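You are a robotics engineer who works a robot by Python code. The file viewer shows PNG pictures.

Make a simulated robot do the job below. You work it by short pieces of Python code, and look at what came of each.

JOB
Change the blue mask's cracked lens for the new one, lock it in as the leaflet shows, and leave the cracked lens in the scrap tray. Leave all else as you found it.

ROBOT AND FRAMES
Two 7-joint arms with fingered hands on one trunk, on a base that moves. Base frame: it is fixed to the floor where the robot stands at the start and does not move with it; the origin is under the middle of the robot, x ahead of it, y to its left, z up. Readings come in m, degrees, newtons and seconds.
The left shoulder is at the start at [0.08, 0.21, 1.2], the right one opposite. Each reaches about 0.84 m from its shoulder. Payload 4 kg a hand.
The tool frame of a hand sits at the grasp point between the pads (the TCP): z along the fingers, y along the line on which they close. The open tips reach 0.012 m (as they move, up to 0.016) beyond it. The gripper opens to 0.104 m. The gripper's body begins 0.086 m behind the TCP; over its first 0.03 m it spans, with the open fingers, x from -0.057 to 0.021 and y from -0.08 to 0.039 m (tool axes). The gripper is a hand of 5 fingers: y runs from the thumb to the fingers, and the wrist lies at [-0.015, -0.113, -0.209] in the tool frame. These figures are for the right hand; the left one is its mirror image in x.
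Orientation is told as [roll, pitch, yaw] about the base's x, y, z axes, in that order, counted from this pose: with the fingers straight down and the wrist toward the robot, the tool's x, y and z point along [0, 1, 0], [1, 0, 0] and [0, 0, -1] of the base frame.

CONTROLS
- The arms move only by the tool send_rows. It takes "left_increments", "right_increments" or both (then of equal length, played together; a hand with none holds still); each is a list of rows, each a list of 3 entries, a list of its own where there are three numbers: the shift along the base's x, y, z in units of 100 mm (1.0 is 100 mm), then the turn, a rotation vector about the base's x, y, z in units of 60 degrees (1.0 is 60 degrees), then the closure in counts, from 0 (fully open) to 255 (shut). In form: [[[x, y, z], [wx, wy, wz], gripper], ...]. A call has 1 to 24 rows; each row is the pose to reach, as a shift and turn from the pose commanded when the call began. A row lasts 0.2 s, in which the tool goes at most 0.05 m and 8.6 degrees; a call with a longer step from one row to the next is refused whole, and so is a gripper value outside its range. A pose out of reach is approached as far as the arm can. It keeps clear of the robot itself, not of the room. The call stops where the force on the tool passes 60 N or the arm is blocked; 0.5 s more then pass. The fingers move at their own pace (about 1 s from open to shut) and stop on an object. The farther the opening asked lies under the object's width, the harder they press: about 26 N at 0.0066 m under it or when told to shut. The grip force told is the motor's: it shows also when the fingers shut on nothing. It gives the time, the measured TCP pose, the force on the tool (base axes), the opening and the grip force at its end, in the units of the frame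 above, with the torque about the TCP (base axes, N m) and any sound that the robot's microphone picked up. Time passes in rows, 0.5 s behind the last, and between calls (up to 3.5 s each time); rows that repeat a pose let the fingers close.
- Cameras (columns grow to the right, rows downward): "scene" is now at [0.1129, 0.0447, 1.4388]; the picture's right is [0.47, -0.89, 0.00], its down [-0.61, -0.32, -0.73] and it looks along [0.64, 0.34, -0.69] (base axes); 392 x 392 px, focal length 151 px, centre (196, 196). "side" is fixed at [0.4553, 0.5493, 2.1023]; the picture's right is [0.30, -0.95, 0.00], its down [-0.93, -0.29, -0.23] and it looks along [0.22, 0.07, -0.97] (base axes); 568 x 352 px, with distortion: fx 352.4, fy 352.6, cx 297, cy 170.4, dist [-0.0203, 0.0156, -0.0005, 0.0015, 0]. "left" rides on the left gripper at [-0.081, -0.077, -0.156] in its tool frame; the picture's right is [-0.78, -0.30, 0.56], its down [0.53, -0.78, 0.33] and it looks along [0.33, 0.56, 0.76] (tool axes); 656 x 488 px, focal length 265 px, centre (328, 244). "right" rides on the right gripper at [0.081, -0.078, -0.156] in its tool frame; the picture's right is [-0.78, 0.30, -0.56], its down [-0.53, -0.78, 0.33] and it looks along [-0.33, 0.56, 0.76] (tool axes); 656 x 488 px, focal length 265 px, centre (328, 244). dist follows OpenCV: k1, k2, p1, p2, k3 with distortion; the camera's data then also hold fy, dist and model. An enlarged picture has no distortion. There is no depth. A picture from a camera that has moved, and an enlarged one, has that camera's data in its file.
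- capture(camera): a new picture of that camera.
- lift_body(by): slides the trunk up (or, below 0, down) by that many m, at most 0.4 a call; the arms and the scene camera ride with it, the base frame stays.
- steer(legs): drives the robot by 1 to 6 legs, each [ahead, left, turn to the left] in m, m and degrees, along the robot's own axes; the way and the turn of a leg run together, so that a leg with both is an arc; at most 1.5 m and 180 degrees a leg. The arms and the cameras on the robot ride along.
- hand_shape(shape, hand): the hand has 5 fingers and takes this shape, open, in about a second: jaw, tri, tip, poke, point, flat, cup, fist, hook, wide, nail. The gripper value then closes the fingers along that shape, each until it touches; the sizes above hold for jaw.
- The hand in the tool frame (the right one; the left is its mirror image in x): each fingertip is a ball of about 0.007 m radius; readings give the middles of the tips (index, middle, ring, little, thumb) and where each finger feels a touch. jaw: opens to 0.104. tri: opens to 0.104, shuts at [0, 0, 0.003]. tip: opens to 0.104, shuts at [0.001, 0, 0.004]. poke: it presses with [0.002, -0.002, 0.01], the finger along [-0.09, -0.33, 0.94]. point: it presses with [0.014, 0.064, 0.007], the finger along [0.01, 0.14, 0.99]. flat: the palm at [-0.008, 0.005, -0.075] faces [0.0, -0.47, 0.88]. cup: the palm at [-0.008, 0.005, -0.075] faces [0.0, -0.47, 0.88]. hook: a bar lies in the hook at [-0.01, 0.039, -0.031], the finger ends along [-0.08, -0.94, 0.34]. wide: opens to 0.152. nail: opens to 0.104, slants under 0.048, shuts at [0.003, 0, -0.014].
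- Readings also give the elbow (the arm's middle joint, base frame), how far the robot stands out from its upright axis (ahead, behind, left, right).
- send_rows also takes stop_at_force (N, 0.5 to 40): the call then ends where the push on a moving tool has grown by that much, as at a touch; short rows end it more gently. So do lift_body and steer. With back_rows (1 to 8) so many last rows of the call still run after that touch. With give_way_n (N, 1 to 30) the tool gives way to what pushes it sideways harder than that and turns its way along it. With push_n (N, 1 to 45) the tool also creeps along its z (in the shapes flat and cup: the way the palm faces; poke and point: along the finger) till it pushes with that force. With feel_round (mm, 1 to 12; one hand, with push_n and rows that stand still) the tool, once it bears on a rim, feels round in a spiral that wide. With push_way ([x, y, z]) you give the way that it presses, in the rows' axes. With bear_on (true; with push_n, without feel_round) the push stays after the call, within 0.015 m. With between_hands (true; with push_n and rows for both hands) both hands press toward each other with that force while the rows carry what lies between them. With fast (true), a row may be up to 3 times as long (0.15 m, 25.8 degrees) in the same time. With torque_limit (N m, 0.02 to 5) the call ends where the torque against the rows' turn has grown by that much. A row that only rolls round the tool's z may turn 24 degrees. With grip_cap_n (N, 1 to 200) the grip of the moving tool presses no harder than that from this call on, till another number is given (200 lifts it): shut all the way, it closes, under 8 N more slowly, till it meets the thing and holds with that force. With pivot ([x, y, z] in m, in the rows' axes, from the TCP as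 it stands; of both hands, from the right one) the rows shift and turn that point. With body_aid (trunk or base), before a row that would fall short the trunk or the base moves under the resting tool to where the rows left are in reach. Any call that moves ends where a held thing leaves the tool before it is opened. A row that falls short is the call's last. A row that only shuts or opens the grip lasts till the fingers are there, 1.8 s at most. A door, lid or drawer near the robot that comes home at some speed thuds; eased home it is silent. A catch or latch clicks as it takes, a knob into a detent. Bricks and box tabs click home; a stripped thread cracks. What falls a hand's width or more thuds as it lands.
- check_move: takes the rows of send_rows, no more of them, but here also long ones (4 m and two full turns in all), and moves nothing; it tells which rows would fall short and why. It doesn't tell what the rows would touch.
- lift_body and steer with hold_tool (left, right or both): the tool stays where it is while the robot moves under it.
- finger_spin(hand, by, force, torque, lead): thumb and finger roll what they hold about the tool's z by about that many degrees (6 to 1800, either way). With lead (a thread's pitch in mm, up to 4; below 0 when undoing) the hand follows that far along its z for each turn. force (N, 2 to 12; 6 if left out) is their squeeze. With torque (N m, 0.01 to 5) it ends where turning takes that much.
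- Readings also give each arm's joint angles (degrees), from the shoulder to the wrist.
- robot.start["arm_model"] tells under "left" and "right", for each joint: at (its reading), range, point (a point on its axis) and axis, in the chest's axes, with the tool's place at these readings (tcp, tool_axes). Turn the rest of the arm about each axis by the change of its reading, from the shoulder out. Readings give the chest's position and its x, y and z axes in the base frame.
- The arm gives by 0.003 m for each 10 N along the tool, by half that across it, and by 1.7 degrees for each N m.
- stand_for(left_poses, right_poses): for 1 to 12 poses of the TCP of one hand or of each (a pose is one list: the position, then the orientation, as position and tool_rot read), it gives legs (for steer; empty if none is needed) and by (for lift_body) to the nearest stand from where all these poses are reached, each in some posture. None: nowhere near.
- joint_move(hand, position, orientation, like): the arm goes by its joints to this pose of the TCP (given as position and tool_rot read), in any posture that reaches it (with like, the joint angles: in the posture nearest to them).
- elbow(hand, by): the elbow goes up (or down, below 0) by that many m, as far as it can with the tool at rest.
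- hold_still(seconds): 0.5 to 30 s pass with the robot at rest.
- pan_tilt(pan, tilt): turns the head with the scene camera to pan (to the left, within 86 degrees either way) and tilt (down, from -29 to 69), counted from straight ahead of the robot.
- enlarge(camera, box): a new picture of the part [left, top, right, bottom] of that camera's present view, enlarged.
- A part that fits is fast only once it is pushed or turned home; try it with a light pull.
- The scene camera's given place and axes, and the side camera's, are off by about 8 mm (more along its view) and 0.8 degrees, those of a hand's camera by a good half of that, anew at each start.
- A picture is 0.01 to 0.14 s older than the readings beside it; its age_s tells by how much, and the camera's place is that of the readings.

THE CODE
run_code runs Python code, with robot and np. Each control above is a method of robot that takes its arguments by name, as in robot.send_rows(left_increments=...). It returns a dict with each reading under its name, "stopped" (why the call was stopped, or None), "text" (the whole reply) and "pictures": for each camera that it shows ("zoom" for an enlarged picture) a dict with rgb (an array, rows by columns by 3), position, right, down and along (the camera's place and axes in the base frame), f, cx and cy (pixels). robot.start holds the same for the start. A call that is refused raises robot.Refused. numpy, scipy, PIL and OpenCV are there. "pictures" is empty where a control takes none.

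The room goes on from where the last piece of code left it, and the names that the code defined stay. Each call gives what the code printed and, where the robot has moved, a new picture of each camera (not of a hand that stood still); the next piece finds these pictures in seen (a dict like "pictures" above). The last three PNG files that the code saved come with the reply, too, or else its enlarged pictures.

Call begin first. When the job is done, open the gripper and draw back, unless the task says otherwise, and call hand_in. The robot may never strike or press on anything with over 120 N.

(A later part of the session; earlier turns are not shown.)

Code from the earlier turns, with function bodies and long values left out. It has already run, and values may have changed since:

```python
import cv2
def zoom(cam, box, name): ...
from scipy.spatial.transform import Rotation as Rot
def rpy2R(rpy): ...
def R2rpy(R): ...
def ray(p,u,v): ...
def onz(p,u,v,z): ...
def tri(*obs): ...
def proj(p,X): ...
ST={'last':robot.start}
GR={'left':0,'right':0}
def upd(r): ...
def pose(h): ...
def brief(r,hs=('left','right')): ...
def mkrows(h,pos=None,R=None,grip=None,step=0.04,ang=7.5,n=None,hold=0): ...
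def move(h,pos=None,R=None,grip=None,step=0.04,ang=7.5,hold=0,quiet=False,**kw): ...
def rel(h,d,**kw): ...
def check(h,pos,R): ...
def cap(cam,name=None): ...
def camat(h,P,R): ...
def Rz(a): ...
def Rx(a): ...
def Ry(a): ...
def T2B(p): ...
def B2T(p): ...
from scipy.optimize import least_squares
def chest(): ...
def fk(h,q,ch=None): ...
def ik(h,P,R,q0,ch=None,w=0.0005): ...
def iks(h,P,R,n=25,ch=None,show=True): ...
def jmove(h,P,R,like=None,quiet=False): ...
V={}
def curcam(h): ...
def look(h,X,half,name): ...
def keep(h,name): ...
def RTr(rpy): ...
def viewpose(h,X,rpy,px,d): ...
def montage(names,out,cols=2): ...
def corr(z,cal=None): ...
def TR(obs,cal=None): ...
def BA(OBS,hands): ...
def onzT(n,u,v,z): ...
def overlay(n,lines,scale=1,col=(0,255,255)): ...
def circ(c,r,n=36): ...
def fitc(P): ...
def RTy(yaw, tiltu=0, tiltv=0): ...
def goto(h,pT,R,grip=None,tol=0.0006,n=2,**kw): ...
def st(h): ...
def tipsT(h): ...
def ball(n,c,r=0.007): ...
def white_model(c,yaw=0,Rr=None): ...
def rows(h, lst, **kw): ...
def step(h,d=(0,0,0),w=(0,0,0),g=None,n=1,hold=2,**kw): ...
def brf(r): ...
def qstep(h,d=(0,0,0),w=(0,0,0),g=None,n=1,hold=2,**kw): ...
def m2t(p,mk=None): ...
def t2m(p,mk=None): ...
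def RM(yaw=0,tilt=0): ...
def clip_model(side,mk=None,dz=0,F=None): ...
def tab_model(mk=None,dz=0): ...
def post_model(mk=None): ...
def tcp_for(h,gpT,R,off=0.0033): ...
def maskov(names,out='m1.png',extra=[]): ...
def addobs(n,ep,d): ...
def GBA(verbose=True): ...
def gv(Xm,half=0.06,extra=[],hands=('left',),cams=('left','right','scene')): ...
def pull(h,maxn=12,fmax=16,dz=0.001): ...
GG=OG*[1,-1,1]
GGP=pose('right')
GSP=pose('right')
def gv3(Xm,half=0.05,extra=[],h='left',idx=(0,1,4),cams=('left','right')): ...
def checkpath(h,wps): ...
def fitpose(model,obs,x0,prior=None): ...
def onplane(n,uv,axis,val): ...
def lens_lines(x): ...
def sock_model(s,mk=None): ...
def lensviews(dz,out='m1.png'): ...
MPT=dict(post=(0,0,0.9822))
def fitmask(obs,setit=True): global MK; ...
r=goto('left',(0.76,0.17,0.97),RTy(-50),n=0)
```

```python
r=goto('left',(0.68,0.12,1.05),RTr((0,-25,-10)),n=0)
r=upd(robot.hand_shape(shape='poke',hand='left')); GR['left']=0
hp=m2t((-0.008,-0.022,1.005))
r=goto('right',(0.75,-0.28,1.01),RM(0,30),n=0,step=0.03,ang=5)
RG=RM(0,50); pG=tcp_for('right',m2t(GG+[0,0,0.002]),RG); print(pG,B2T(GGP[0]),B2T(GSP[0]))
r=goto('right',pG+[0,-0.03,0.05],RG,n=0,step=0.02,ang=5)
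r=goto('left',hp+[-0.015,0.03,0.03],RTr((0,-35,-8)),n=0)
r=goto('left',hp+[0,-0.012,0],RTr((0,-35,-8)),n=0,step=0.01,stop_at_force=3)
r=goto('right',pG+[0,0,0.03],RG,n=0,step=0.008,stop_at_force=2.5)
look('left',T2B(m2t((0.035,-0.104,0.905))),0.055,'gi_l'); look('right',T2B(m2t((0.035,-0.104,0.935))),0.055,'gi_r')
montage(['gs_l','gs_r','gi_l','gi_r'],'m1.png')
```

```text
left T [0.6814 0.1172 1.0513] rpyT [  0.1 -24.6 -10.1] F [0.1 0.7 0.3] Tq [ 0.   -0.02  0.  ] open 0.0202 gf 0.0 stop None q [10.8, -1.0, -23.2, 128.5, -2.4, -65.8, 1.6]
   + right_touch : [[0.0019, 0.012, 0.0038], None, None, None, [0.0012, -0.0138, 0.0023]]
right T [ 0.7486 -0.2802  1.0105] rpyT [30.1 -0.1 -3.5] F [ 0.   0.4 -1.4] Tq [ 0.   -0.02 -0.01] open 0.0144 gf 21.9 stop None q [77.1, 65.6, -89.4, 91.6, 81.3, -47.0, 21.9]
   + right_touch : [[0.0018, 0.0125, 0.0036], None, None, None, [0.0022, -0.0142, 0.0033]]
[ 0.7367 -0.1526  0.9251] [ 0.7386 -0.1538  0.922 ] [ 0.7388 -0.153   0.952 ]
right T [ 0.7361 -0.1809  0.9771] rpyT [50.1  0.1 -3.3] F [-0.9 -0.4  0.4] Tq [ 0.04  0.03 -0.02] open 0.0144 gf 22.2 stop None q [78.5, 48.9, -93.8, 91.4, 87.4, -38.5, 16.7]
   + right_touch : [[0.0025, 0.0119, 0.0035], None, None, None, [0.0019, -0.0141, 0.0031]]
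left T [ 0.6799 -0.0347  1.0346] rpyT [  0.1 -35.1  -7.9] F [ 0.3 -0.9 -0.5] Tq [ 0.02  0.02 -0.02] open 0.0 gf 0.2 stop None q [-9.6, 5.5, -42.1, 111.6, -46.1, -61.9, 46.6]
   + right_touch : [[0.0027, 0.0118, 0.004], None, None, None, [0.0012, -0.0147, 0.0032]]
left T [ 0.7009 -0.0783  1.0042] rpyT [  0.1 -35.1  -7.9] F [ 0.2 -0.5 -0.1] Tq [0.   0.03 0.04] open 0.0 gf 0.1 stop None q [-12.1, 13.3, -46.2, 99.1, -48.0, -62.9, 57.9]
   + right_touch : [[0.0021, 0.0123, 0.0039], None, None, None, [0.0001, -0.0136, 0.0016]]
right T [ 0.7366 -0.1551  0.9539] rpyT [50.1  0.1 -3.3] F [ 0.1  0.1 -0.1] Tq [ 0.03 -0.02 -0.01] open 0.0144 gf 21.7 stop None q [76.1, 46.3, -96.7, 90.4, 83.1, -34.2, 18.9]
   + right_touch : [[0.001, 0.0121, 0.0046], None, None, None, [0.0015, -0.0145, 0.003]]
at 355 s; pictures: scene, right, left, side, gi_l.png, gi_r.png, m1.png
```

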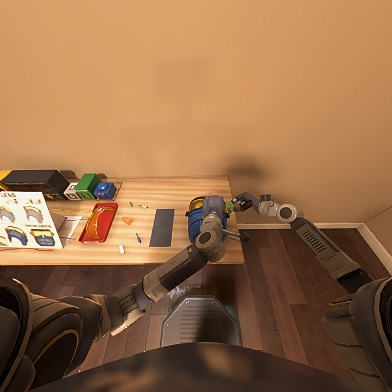

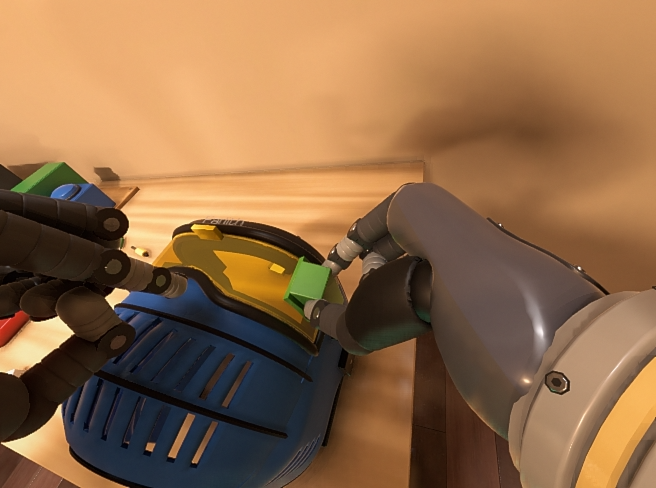

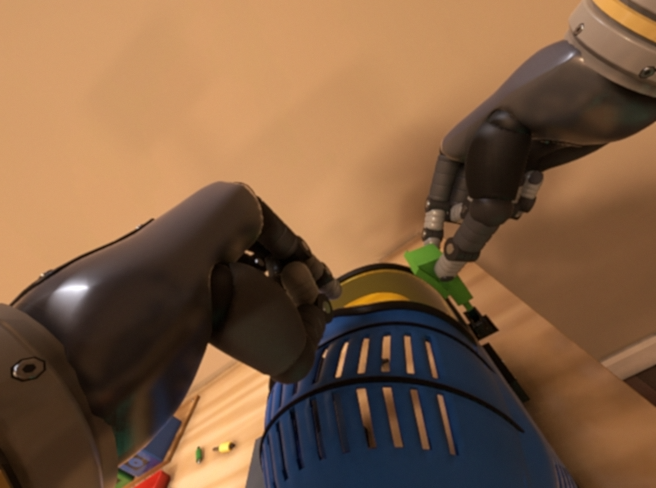

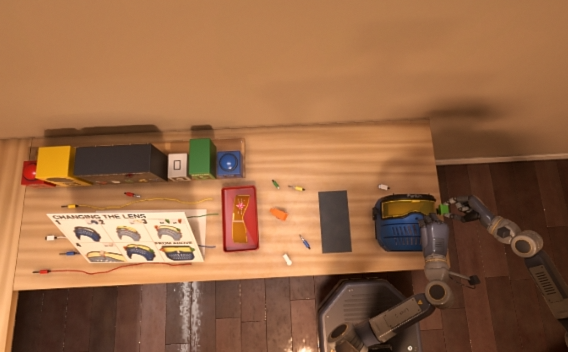

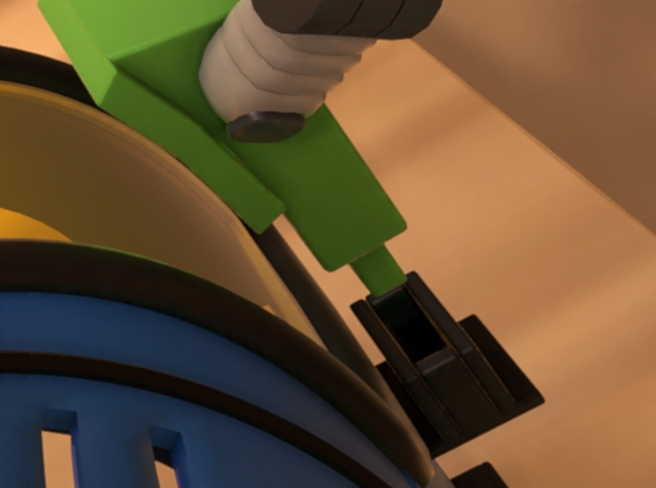

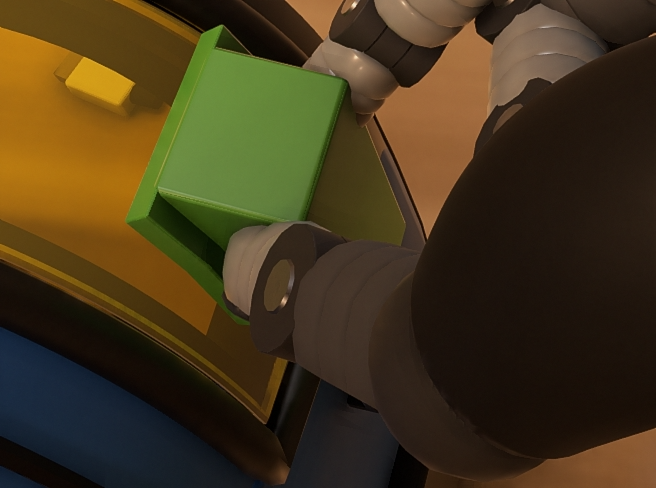

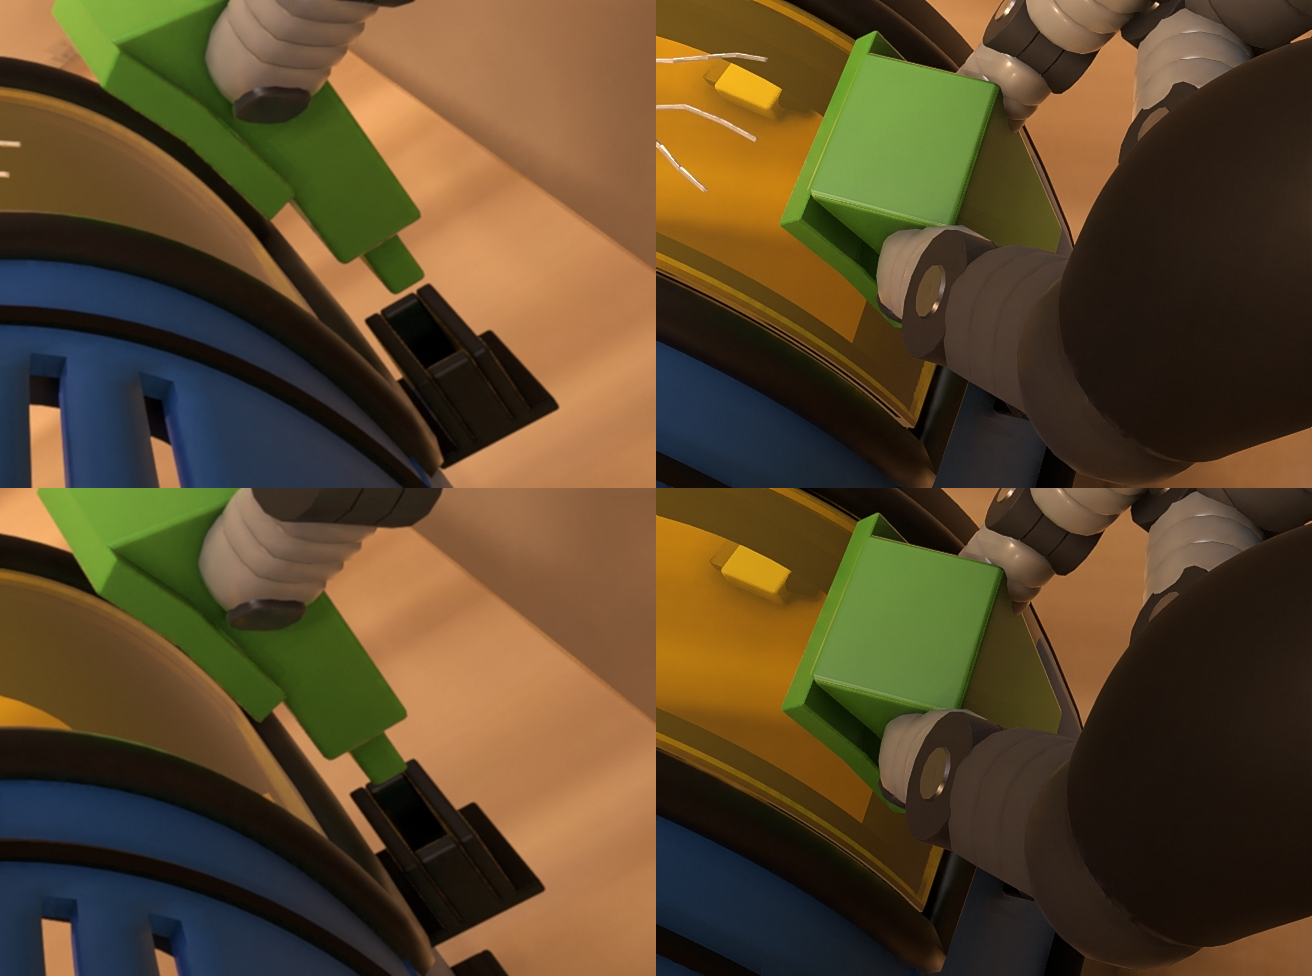

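```python
def CP(s):
    c=np.array([0.0354,s*0.1035,0.921]); P={}
    for nm,x in (('n',0.0228),('f',0.0482)):
        P['i'+nm]=(x,s*0.0895,0.936); P['o'+nm]=(x,s*0.1102,0.9306); P['bo'+nm]=(x,s*0.1103,0.8837); P['bi'+nm]=(x,s*0.0975,0.8837)
    for nm,x in (('n',0.0185),('f',0.0524)):
        P['lo'+nm]=(x,s*0.0894,0.936); P['li'+nm]=(x,s*0.0852,0.934); P['lbo'+nm]=(x,s*0.098,0.9018); P['lbi'+nm]=(x,s*0.0928,0.8997)
    return {k:np.array(v)-c for k,v in P.items()}
MPT.update(lensRn=(0.0095,-0.0907,0.9012),lensLn=(0.0095,0.0907,0.9012),lensRf=(0.060,-0.0907,0.9008),lensLf=(0.060,0.0907,0.9008))
def fitrel(model,obs,mobs,x0,sig=0.0012,show=True):
    # per-view camera shift + small turn (prior sig), mask fixed at MK; returns the part's pose in the mask frame
    names=list(obs)
    def res(x):
        Rr=Rot.from_rotvec(x[3:6]).as_matrix(); out=[]; pri=[]
        for i,n in enumerate(names):
            z=corr(V[n]); t=x[6+3*i:9+3*i]; pri+=list(t/sig*0.25)
            for k,uv in obs[n].items():
                o,dd=ray(z,*uv); q=T2B(m2t(x[:3]+Rr@np.array(model[k])))-o-t; out+=list((q-dd*(dd@q))*1000)
            for k,uv in mobs.get(n,{}).items():
                o,dd=ray(z,*uv); q=T2B(m2t(MPT[k]))-o-t; out+=list((q-dd*(dd@q))*1000)
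        return np.r_[out,pri]
    s=least_squares(res,np.r_[x0,0,0,0,np.zeros(3*len(names))],x_scale=0.01)
    e=np.linalg.norm(s.fun[:-3*len(names)].reshape(-1,3),axis=1)
    if show: print('pos',s.x[:3],'rot',np.degrees(s.x[3:6]).round(2),'res',e.round(1),'shifts',[(B2T(s.x[6+3*i:9+3*i])*1000).round(1) for i in range(len(names))])
    return s.x
def tongue(x,s):
    t=x[:3]+Rot.from_rotvec(x[3:6]).as_matrix()@np.array([0,0,0.8725-0.921]); print('tongue tip off socket centre (mm)',((t-[0.0354,s*0.1035,0.8838])*1000).round(1)); return t
xs=fitrel(CP(-1),{'gs_l':dict(bon=(421,213),bin=(343,264),lbin=(273,220),lbon=(294,196),lin=(106,87),lon=(114,44)),'gs_r':{'if':(212,52),'of':(346,85),'in':(155,194),'lof':(220,30),'lin':(125,222),'lif':(201,38),'bof':(406,231)}},
  {'gs_l':dict(Rif=(366,320),Rof=(430,283),Ron=(485,348)),'gs_r':dict(lensRn=(260,426))},GG+[0,0,0.028]); tongue(xs,-1)
xi=fitrel(CP(-1),{'gi_l':dict(bon=(407,226),bin=(328,272),lbin=(259,235),lbon=(286,209),lin=(101,105),lon=(112,62)),'gi_r':{'if':(214,47),'of':(349,81),'in':(158,190),'lof':(222,24),'lin':(128,220),'lif':(203,32),'bof':(406,229)}},
  {'gi_l':dict(Rif=(351,305),Rof=(414,270),Ron=(471,348)),'gi_r':dict(lensRn=(268,421))},GG+[0,0,0.028]); tongue(xi,-1)
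for uv in [(405,280),(375,297),(384,244),(351,263)]: print(onplane('gi_l',uv,0,0.028))
for uv in [(444,347),(416,361),(403,284),(374,298)]: print(onplane('gi_l',uv,2,0.8838))
```

```text
pos [ 0.0335 -0.1044  0.9524] rot [-0.6   1.13  1.72] res [0.6 0.3 0.1 0.9 1.3 1.2 0.4 0.2 0.4 0.1 0.2 0.2 0.2 0.3 0.3 0.2 0.2] shifts [array([-0.6, -2.2,  1.8]), array([-1.8,  0.5,  0.5])]
tongue tip off socket centre (mm) [-2.8 -1.4 20.1]
pos [ 0.0319 -0.1048  0.9546] rot [1.01 1.24 2.15] res [0.4 0.3 0.5 0.5 1.3 1.2 0.5 0.1 0.5 0.2 0.2 0.2 0.3 0.3 0.2 0.4 0.2] shifts [array([-0.7, -2. ,  1.1]), array([-0.7, -0.4, -0.2])]
tongue tip off socket centre (mm) [-4.6 -0.4 22.3]
[ 0.028  -0.105   0.8994]
[ 0.028  -0.0998  0.8993]
[ 0.028  -0.1057  0.9077]
[ 0.028  -0.0999  0.9076]
[ 0.0276 -0.1039  0.8838]
[ 0.0277 -0.099   0.8838]
[ 0.0433 -0.1048  0.8838]
[ 0.0436 -0.0995  0.8838]
at 355 s; pictures: none, as the robot has not moved
```

```python
r=qstep('right',(0.0028,0,0),hold=1)
r=qstep('right',(0,0,-0.017),n=8,hold=2,stop_at_force=1.8)
look('left',T2B(m2t((0.035,-0.104,0.892))),0.035,'a'); look('right',T2B(m2t((0.035,-0.104,0.92))),0.055,'b')
montage([overlay('a',sock_model(-1)),'b'],'m1.png')
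```

```text
L [ 0.701  -0.078   1.0042] [ 0.8 -0.1  0.3] 0.0 0.0 | R [ 0.7398 -0.1532  0.9549] [ 0.  -0.2 -0.1] 0.0147 21.4 | None {}
  L [ 0.7009 -0.078   1.0042] [ 0.2 -0.3 -0.1] 0.0 0.0 | R [ 0.7395 -0.154   0.9365] [ 0.1 -0.2 -0.5] 0.0148 21.8 | None {}
at 358 s; pictures: scene, right, side, a.png, b.png, m1.png
```

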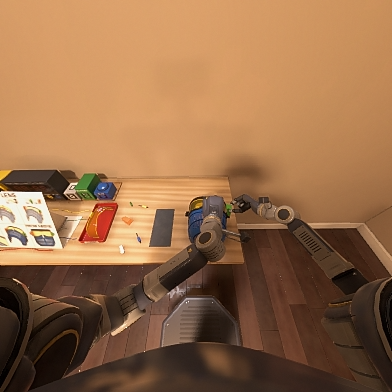

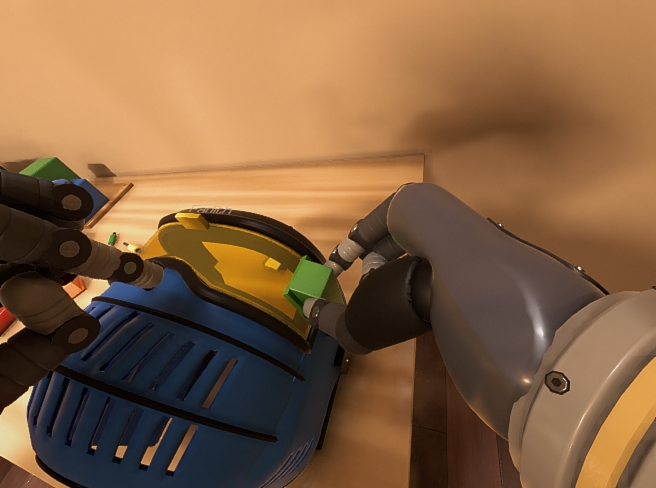

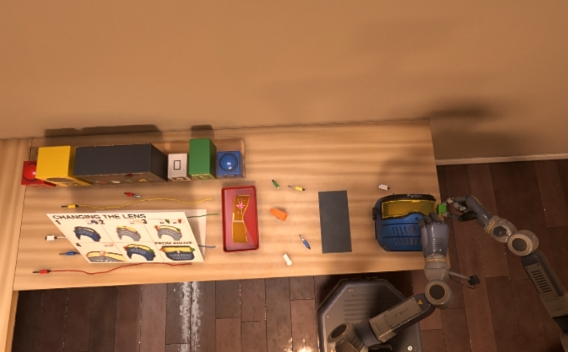

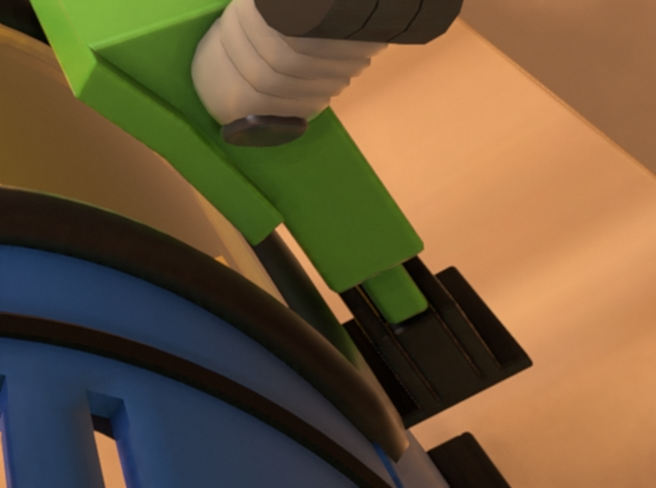

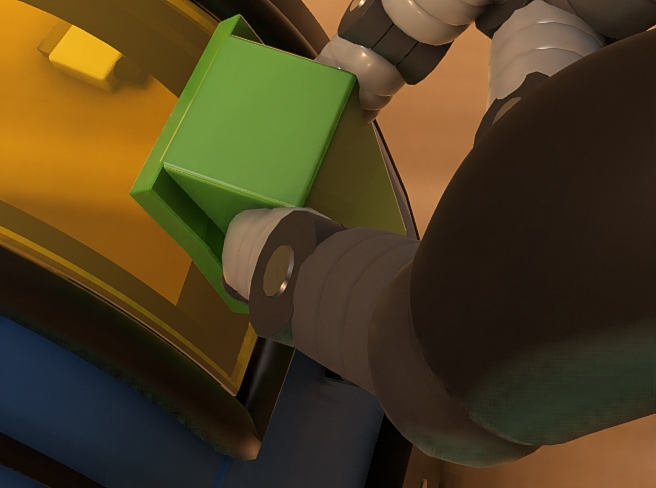

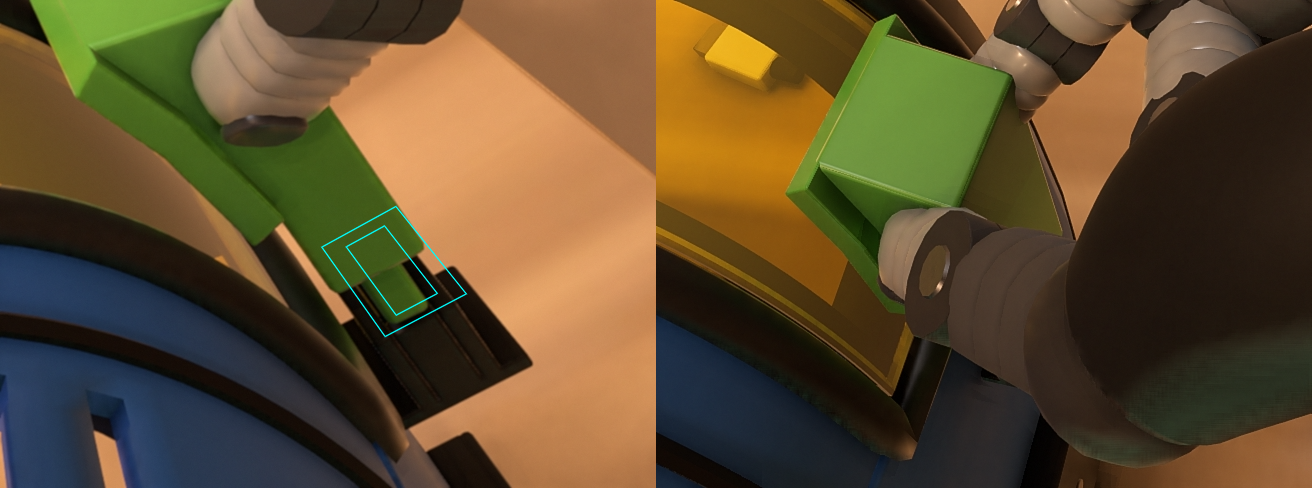

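```python
print(ST['last']['right_touch'],ST['last']['right_fingertips'])
xi=fitrel(CP(-1),{'a':dict(bon=(425,248),bin=(337,294),lbin=(254,246),lbon=(284,221),lin=(77,98),lon=(93,50)),'b':{'if':(232,36),'of':(356,75),'in':(164,166),'lof':(240,14),'lin':(131,192),'lif':(221,22),'bof':(409,238)}},
  {'b':dict(lensRn=(236,395))},GG+[0,0,0.012]); tongue(xi,-1)
def bright(n,box,s=3,g=0.5):
    im=V[n]['rgb'][box[1]:box[3],box[0]:box[2]].astype(float)/255
    return cv2.resize((im**g*255).astype(np.uint8),None,fx=s,fy=s,interpolation=cv2.INTER_CUBIC)
montage([bright('a',(320,230,540,430)),bright('gi_l',(325,240,545,440))],'m1.png')
def nat(n,uv):
    z=V[n]; return np.array([(uv[0]-z['cx'])/z['f'],(uv[1]-z['cy'])/z['f']])*1500
for n,pts in [('gg_r',[(241,65),(152,250),(363,119),(181,222)]),('gs_r',[(220,30),(125,222),(346,85),(155,194)]),('gi_r',[(222,24),(128,220),(349,81),(158,190)]),('b',[(240,14),(131,192),(356,75),(164,166)])]:
    print(n,[nat(n,p).round() for p in pts])
```

```text
[[0.0009, 0.0114, 0.0036], None, None, None, [0.0022, -0.0144, 0.002]] [[0.0001, 0.0131, 0.0035], [-0.0082, -0.0023, -0.0587], [-0.0261, -0.0039, -0.0661], [-0.0375, -0.0041, -0.0714], [0.0021, -0.0161, 0.0024]]
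pos [ 0.0359 -0.1044  0.936 ] rot [ 0.87  5.8  -1.23] res [0.2 0.1 0.5 0.7 1.3 1.5 0.1 0.4 0.  0.3 0.2 0.2 0.6 0.1] shifts [array([-0.4, -1.9,  0.1]), array([ 1.5, -1.1, -1. ])]
tongue tip off socket centre (mm) [-4.4 -0.1  3.9]
gg_r [array([-129.,   67.]), array([-243.,  305.]), array([ 28., 136.]), array([-206.,  269.])]
gs_r [array([-128.,   71.]), array([-246.,  309.]), array([ 28., 139.]), array([-209.,  275.])]
gi_r [array([-136.,   69.]), array([-251.,  310.]), array([ 20., 139.]), array([-215.,  273.])]
b [array([-119.,   63.]), array([-255.,  286.]), array([ 27., 139.]), array([-214.,  253.])]
at 358 s; pictures: m1.png
```

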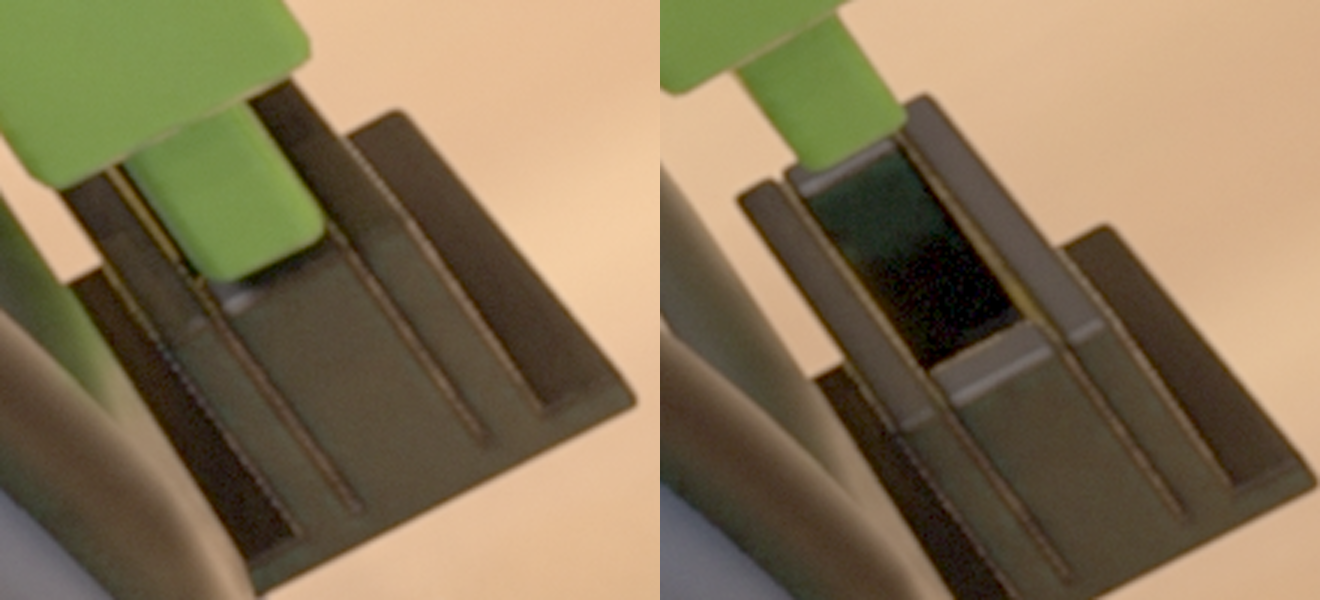

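```python
r=qstep('right',(-0.0002,0.0003,0),w=(0,-5.0,0.8),n=4,hold=3,stop_at_force=2)
def gview(s=-1,cams=('left','right'),z=0.892):
    look(cams[0],T2B(m2t((0.035,s*0.104,z))),0.035,'a'); look(cams[1],T2B(m2t((0.035,s*0.104,0.92))),0.055,'b')
    c=proj(corr(V['a']),T2B(m2t((0.033,s*0.104,0.882)))).astype(int)
    montage([bright('a',(c[0]-110,c[1]-90,c[0]+110,c[1]+90))],'m1.png',cols=1)
gview(); print(r['right_fingertips'])
```

```text
L [ 0.7009 -0.078   1.0043] [-0.3  0.4  0.2] 0.0 0.1 | R [ 0.7394 -0.1532  0.9382] [ 0.   0.1 -0.2] 0.0144 21.8 | None {}
[[0.0001, 0.0131, 0.0035], [-0.0082, -0.0023, -0.0587], [-0.0261, -0.0039, -0.0661], [-0.0375, -0.0041, -0.0714], [0.0005, -0.0165, 0.0019]]
at 360 s; pictures: scene, right, side, a.png, b.png, m1.png
```

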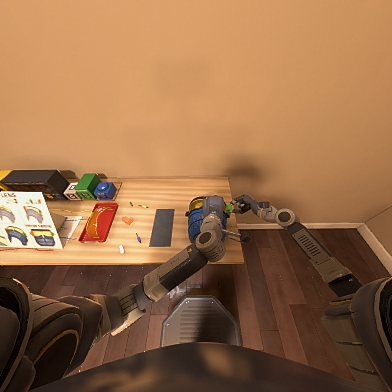

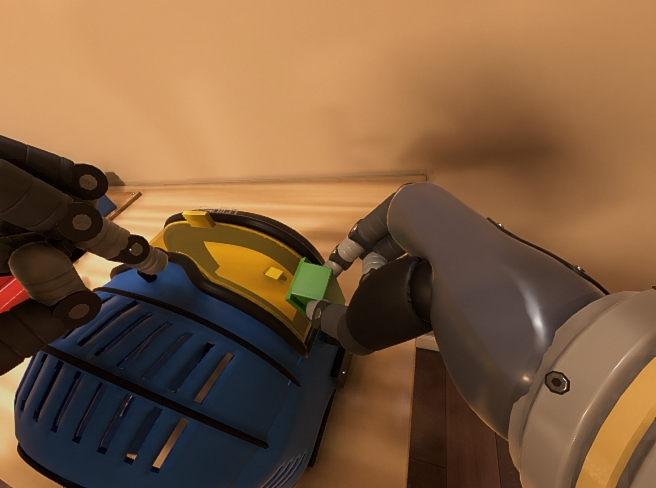

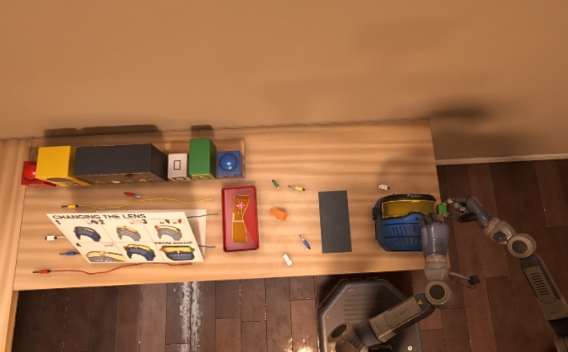

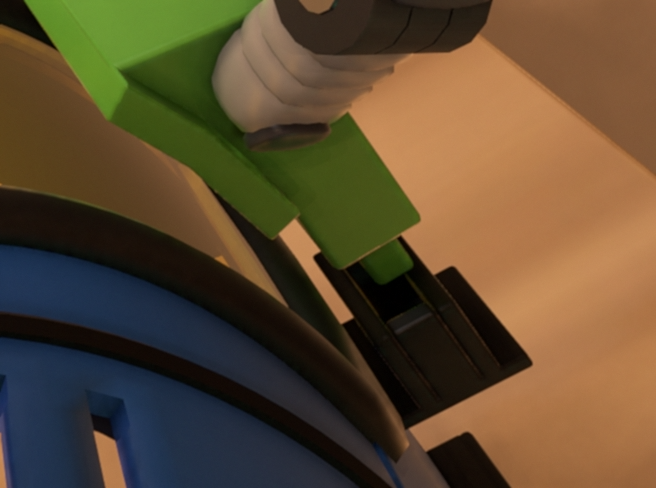

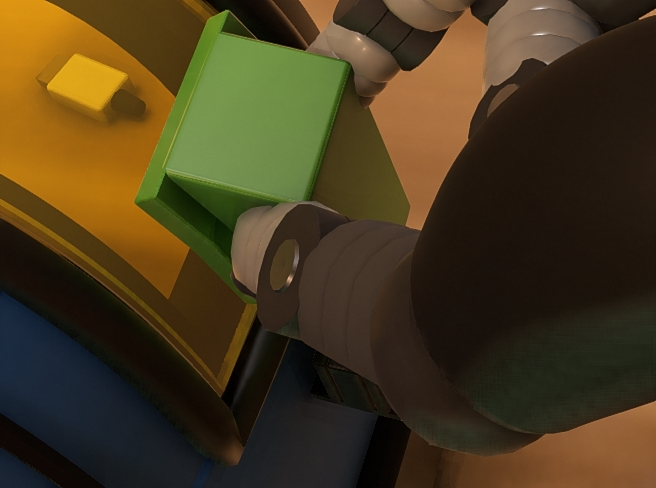

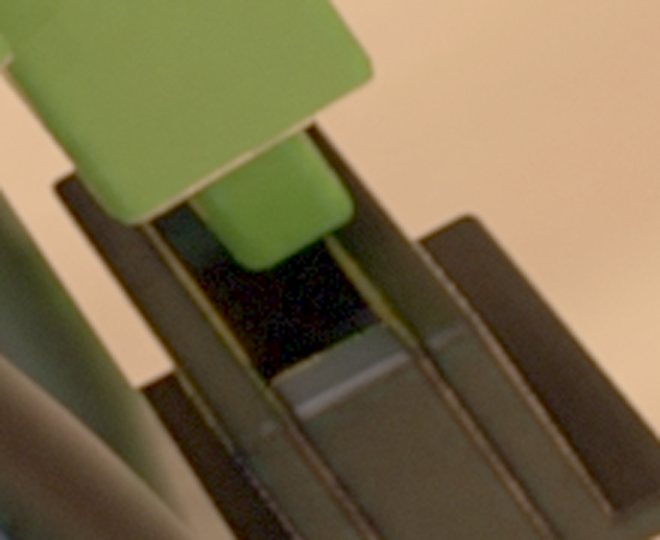

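```python
r=qstep('right',(0,0,0.002),w=(0,3.8,0),n=3,hold=1,stop_at_force=2)
r=qstep('right',g=255,grip_cap_n=15,hold=3)
r=qstep('right',g=255,grip_cap_n=10,hold=5)
gview(); print(r['right_fingertips'],r['right_touch'])
```

```text
L [ 0.7012 -0.0781  1.0042] [-0.9 -0.3  0. ] 0.0 0.1 | R [ 0.7404 -0.1536  0.9384] [ 0.3  0.1 -0.1] 0.0145 22.1 | None {}
  L [ 0.701  -0.078   1.0042] [-0.2 -0.1  0.1] 0.0 0.1 | R [ 0.7402 -0.1536  0.9384] [-0.2  0.1  0.3] 0.0154 15.5 | None {}
  L [ 0.7009 -0.078   1.0042] [-0. -0.  0.] 0.0 0.1 | R [ 0.7403 -0.1536  0.9385] [-0.  -0.   0.1] 0.0167 10.4 | None {}
[[0.001, 0.0136, 0.0041], [-0.0082, -0.0023, -0.0587], [-0.0261, -0.0039, -0.0661], [-0.0375, -0.0041, -0.0714], [0.0033, -0.0162, 0.0023]] [[0.0012, 0.0124, 0.0045], None, None, None, [0.0026, -0.0137, 0.0025]]
at 364 s; pictures: scene, right, side, a.png, b.png, m1.png
```

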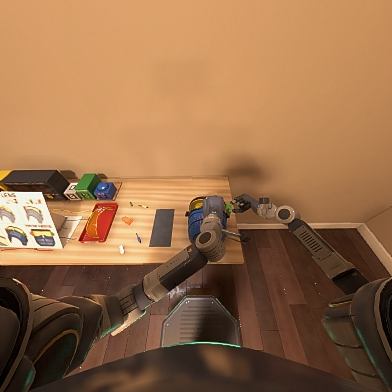

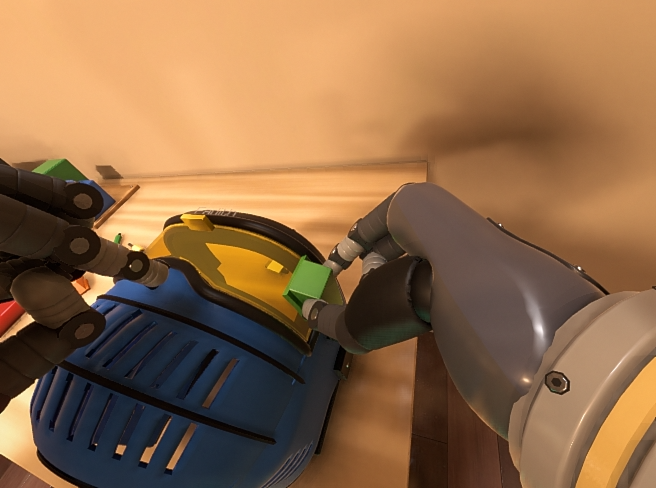

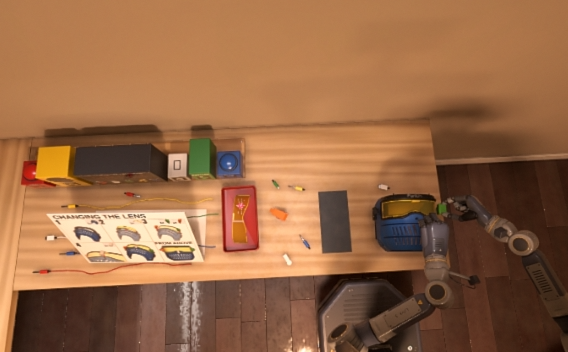

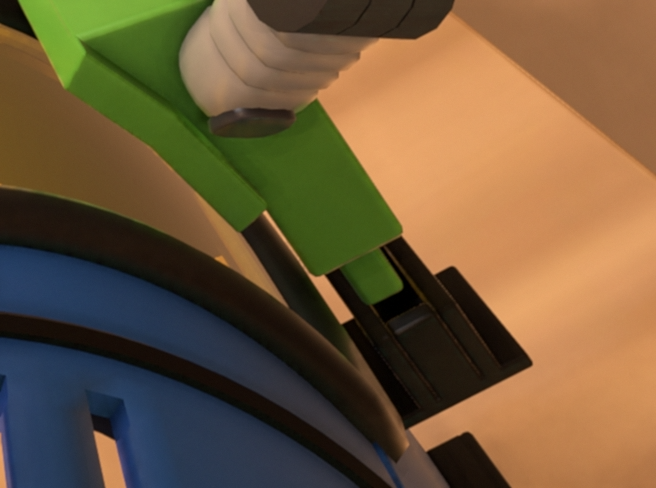

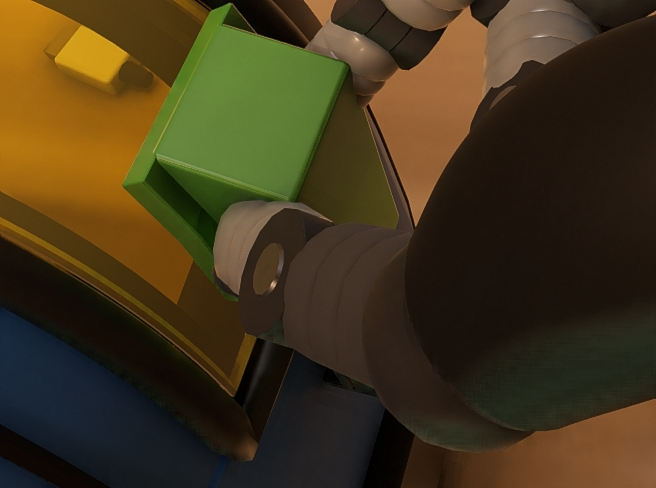

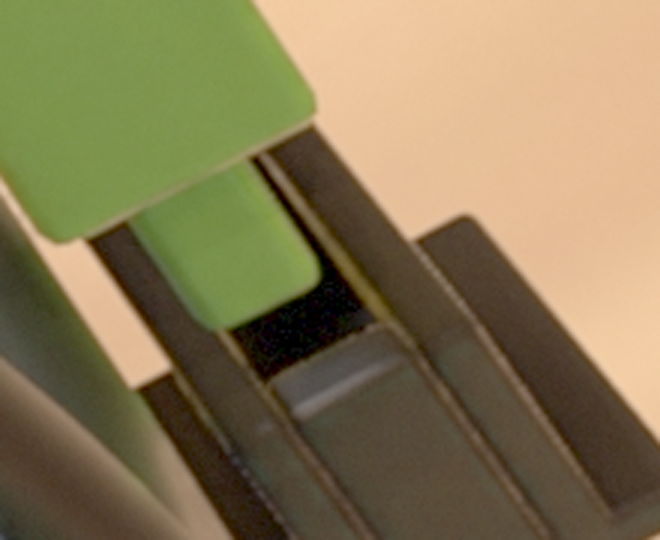

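```python
def blobtip(n,col='g'):
    im=V[n]['rgb'].astype(int)
    m=(im[...,1]>im[...,0]+12)&(im[...,1]>im[...,2]+25) if col=='g' else (im[...,0]>2.0*im[...,1])&(im[...,0]>90)&(im[...,2]<40)
    m=cv2.morphologyEx(m.astype(np.uint8),cv2.MORPH_OPEN,np.ones((3,3),np.uint8))
    ys,xs=np.nonzero(m); sc=ys*0.85+xs*(0.52 if col=='g' else -0.52); k=sc>sc.max()-10
    return np.array([xs[k].mean(),ys[k].mean()]).round(1)
for i in range(6):
    r=upd(robot.hold_still(seconds=0.6+0.17*i))
    look('left',T2B(m2t((0.035,-0.104,0.892))),0.035,'a'); print(r['clock'],blobtip('a'),r['right_opening'],r['right_fingertips'][0],r['right_fingertips'][4])
```

```text
364.2 [383.3 291.3] 0.0167 [0.001, 0.0136, 0.0041] [0.0033, -0.0162, 0.0023]
365.0 [386.4 279. ] 0.0161 [0.001, 0.0136, 0.0041] [0.0011, -0.0162, 0.0022]
365.9 [386.4 278.8] 0.0161 [0.001, 0.0136, 0.0041] [0.0011, -0.0162, 0.0022]
367.0 [384.3 283.1] 0.0163 [0.001, 0.0136, 0.0041] [0.002, -0.016, 0.0025]
368.3 [384.  283.1] 0.0163 [0.001, 0.0136, 0.0041] [0.002, -0.016, 0.0025]
369.8 [384.2 283.1] 0.0163 [0.001, 0.0136, 0.0041] [0.002, -0.016, 0.0025]
at 370 s; pictures: scene, side, a.png
```

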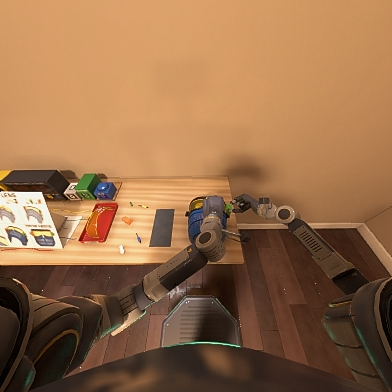

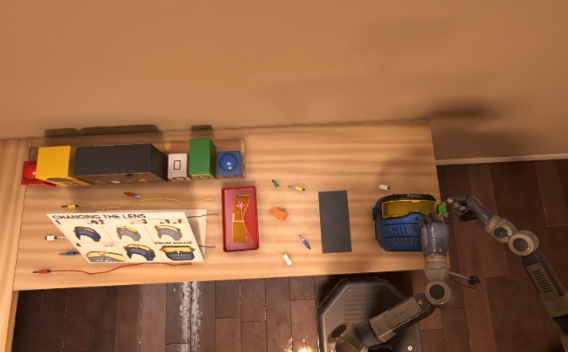

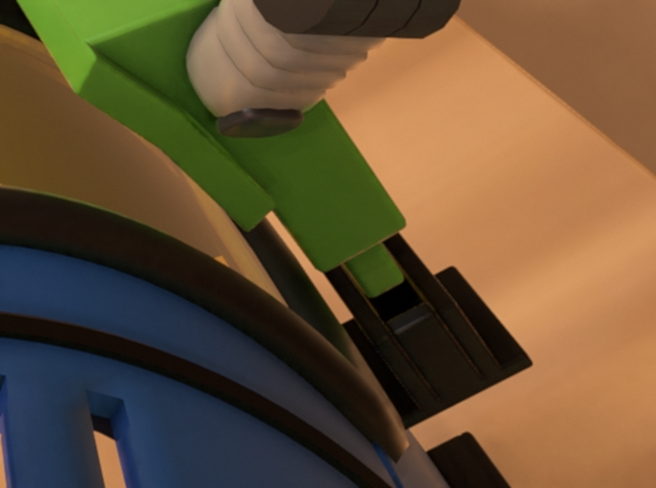

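```python
r=qstep('right',(0,-0.0006,-0.002),hold=1)
r=qstep('right',(0,0,-0.007),n=10,hold=1,stop_at_force=2)
r=qstep('right',hold=2)
gview()
```

```text
L [ 0.7009 -0.078   1.0042] [-0.5 -0.8 -0.5] 0.0 0.1 | R [ 0.7394 -0.1543  0.9355] [ 0.1 -0.7 -1. ] 0.0163 10.1 | None {}
  L [ 0.701  -0.078   1.0042] [0.7 0.6 0. ] 0.0 0.0 | R [ 0.7381 -0.1537  0.9292] [ 0.6  0.8 -0.4] 0.0163 9.6 | None {}
  L [ 0.7009 -0.078   1.0042] [ 0.1  0.4 -0.4] 0.0 0.0 | R [ 0.7381 -0.1536  0.9293] [-0.1 -0.1 -0.4] 0.0163 9.9 | None {}
at 373 s; pictures: scene, right, side, a.png, b.png, m1.png
```

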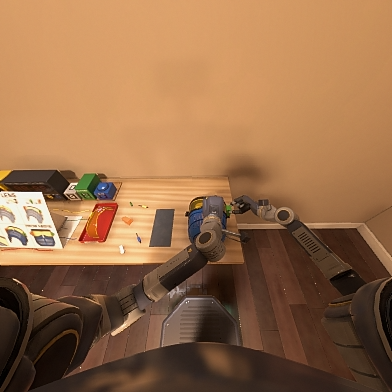

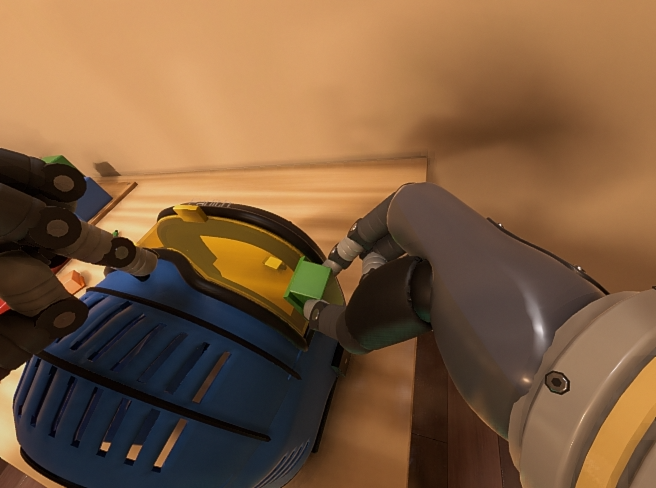

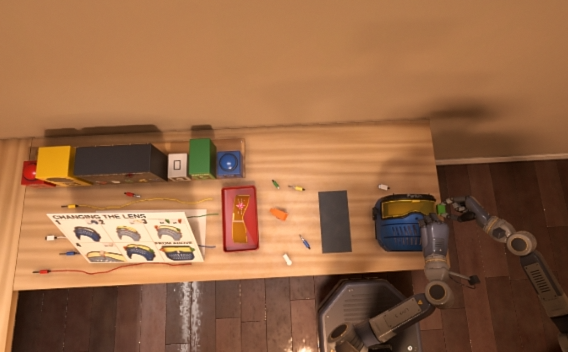

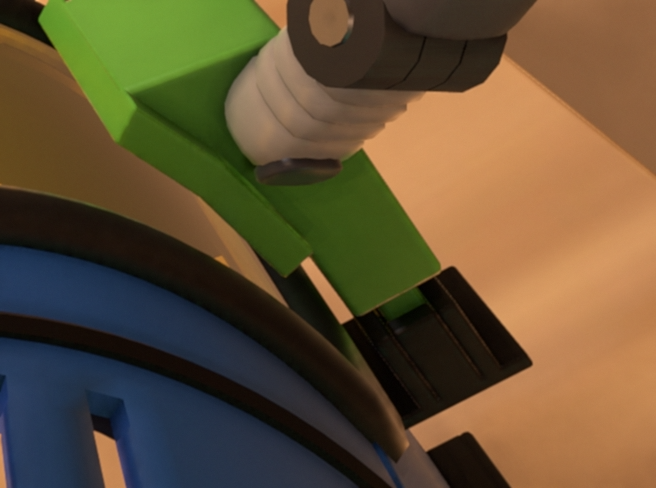

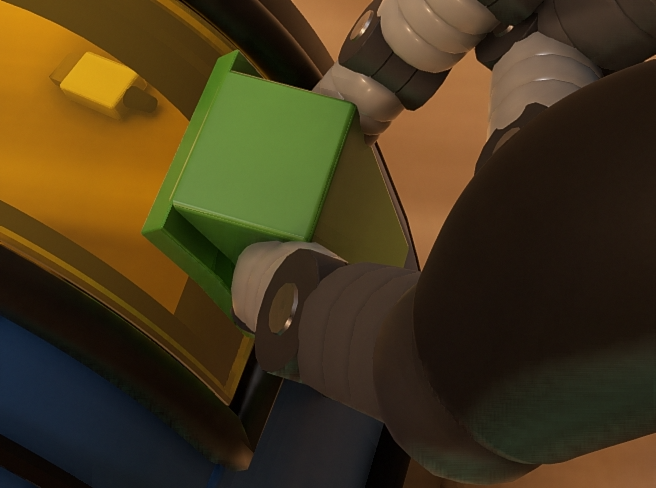

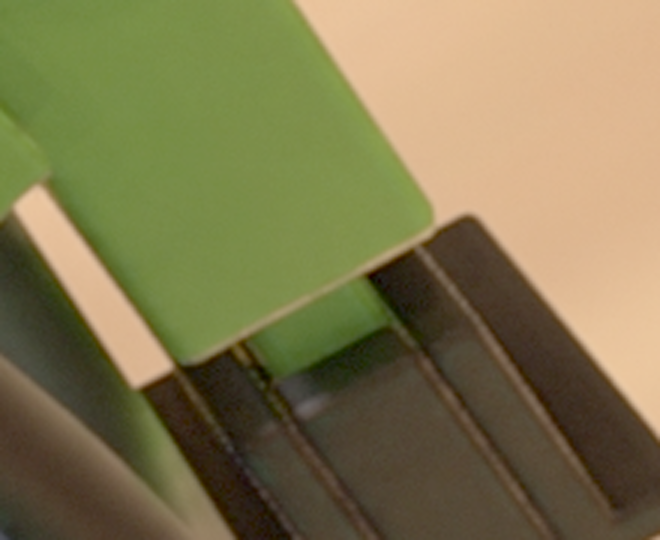

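```python
def push(h,maxn=14,fmax=16,dz=0.001):
    tot=0
    for i in range(maxn):
        r=qstep(h,(0,0,-dz),hold=2); tot+=dz
        if r['stopped'] or r[h+'_mean force'][2]>fmax or 'heard' in r: break
    print('pushed',tot); return r
r=qstep('right',(0,0,-0.002),n=2,hold=1)
r=qstep('right',g=255,grip_cap_n=20,hold=2)
r=push('right',fmax=14)
gview()
```

```text
L [ 0.701  -0.078   1.0042] [ 0.   0.4 -0.2] 0.0 0.0 | R [ 0.7387 -0.1543  0.9271] [-0.2  0.1 -0.1] 0.0163 9.9 | None {}
  L [ 0.701  -0.078   1.0042] [-0.3 -0.1  0.1] 0.0 0.1 | R [ 0.7389 -0.1545  0.9274] [ 0.2  0.1 -0.2] 0.0151 20.2 | None {}
  L [ 0.701  -0.078   1.0042] [-0.3 -0.1  0.1] 0.0 0.2 | R [ 0.7389 -0.155   0.9254] [0.4 0.1 0.1] 0.0148 20.1 | None {}
  L [ 0.701  -0.078   1.0042] [-0.   0.1  0.2] 0.0 0.1 | R [ 0.7394 -0.155   0.9253] [0.5 0.3 0.4] 0.0148 20.2 | None {}
  L [ 0.701  -0.078   1.0042] [-0.2 -0.2  0. ] 0.0 0.1 | R [ 0.7393 -0.1547  0.9257] [ 0.3 -0.  -0.2] 0.0139 19.8 | None {}
  L [ 0.701  -0.078   1.0042] [-0.4  0.1 -0.9] 0.0 0.1 | R [ 0.7389 -0.1528  0.9243] [-0.1  0.8 -0. ] 0.0138 19.9 | None {}
  L [ 0.7009 -0.078   1.0042] [ 0.2 -0.   0.4] 0.0 0.1 | R [ 0.7395 -0.153   0.9238] [-0.1  0.3 -0.3] 0.0138 20.1 | None {}
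  L [ 0.7009 -0.078   1.0042] [ 0.1  0.3 -0.4] 0.0 0.1 | R [ 0.7392 -0.1534  0.9223] [-0.4  0.2  0.3] 0.0138 20.1 | None {}
  L [ 0.7008 -0.0779  1.0042] [0.1 0.  0.1] 0.0 0.1 | R [ 0.7392 -0.1539  0.9225] [-0.3  0.7  1.4] 0.0139 20.3 | None {}
  L [ 0.7001 -0.0774  1.0053] [-0.  -0.2 -0. ] 0.0 0.0 | R [ 0.7397 -0.1538  0.9221] [-0.3  2.   4.1] 0.0137 20.2 | None {'heard': 'snap'}
   + heard : snap
pushed 0.008
at 381 s; pictures: scene, right, side, a.png, b.png, m1.png
```

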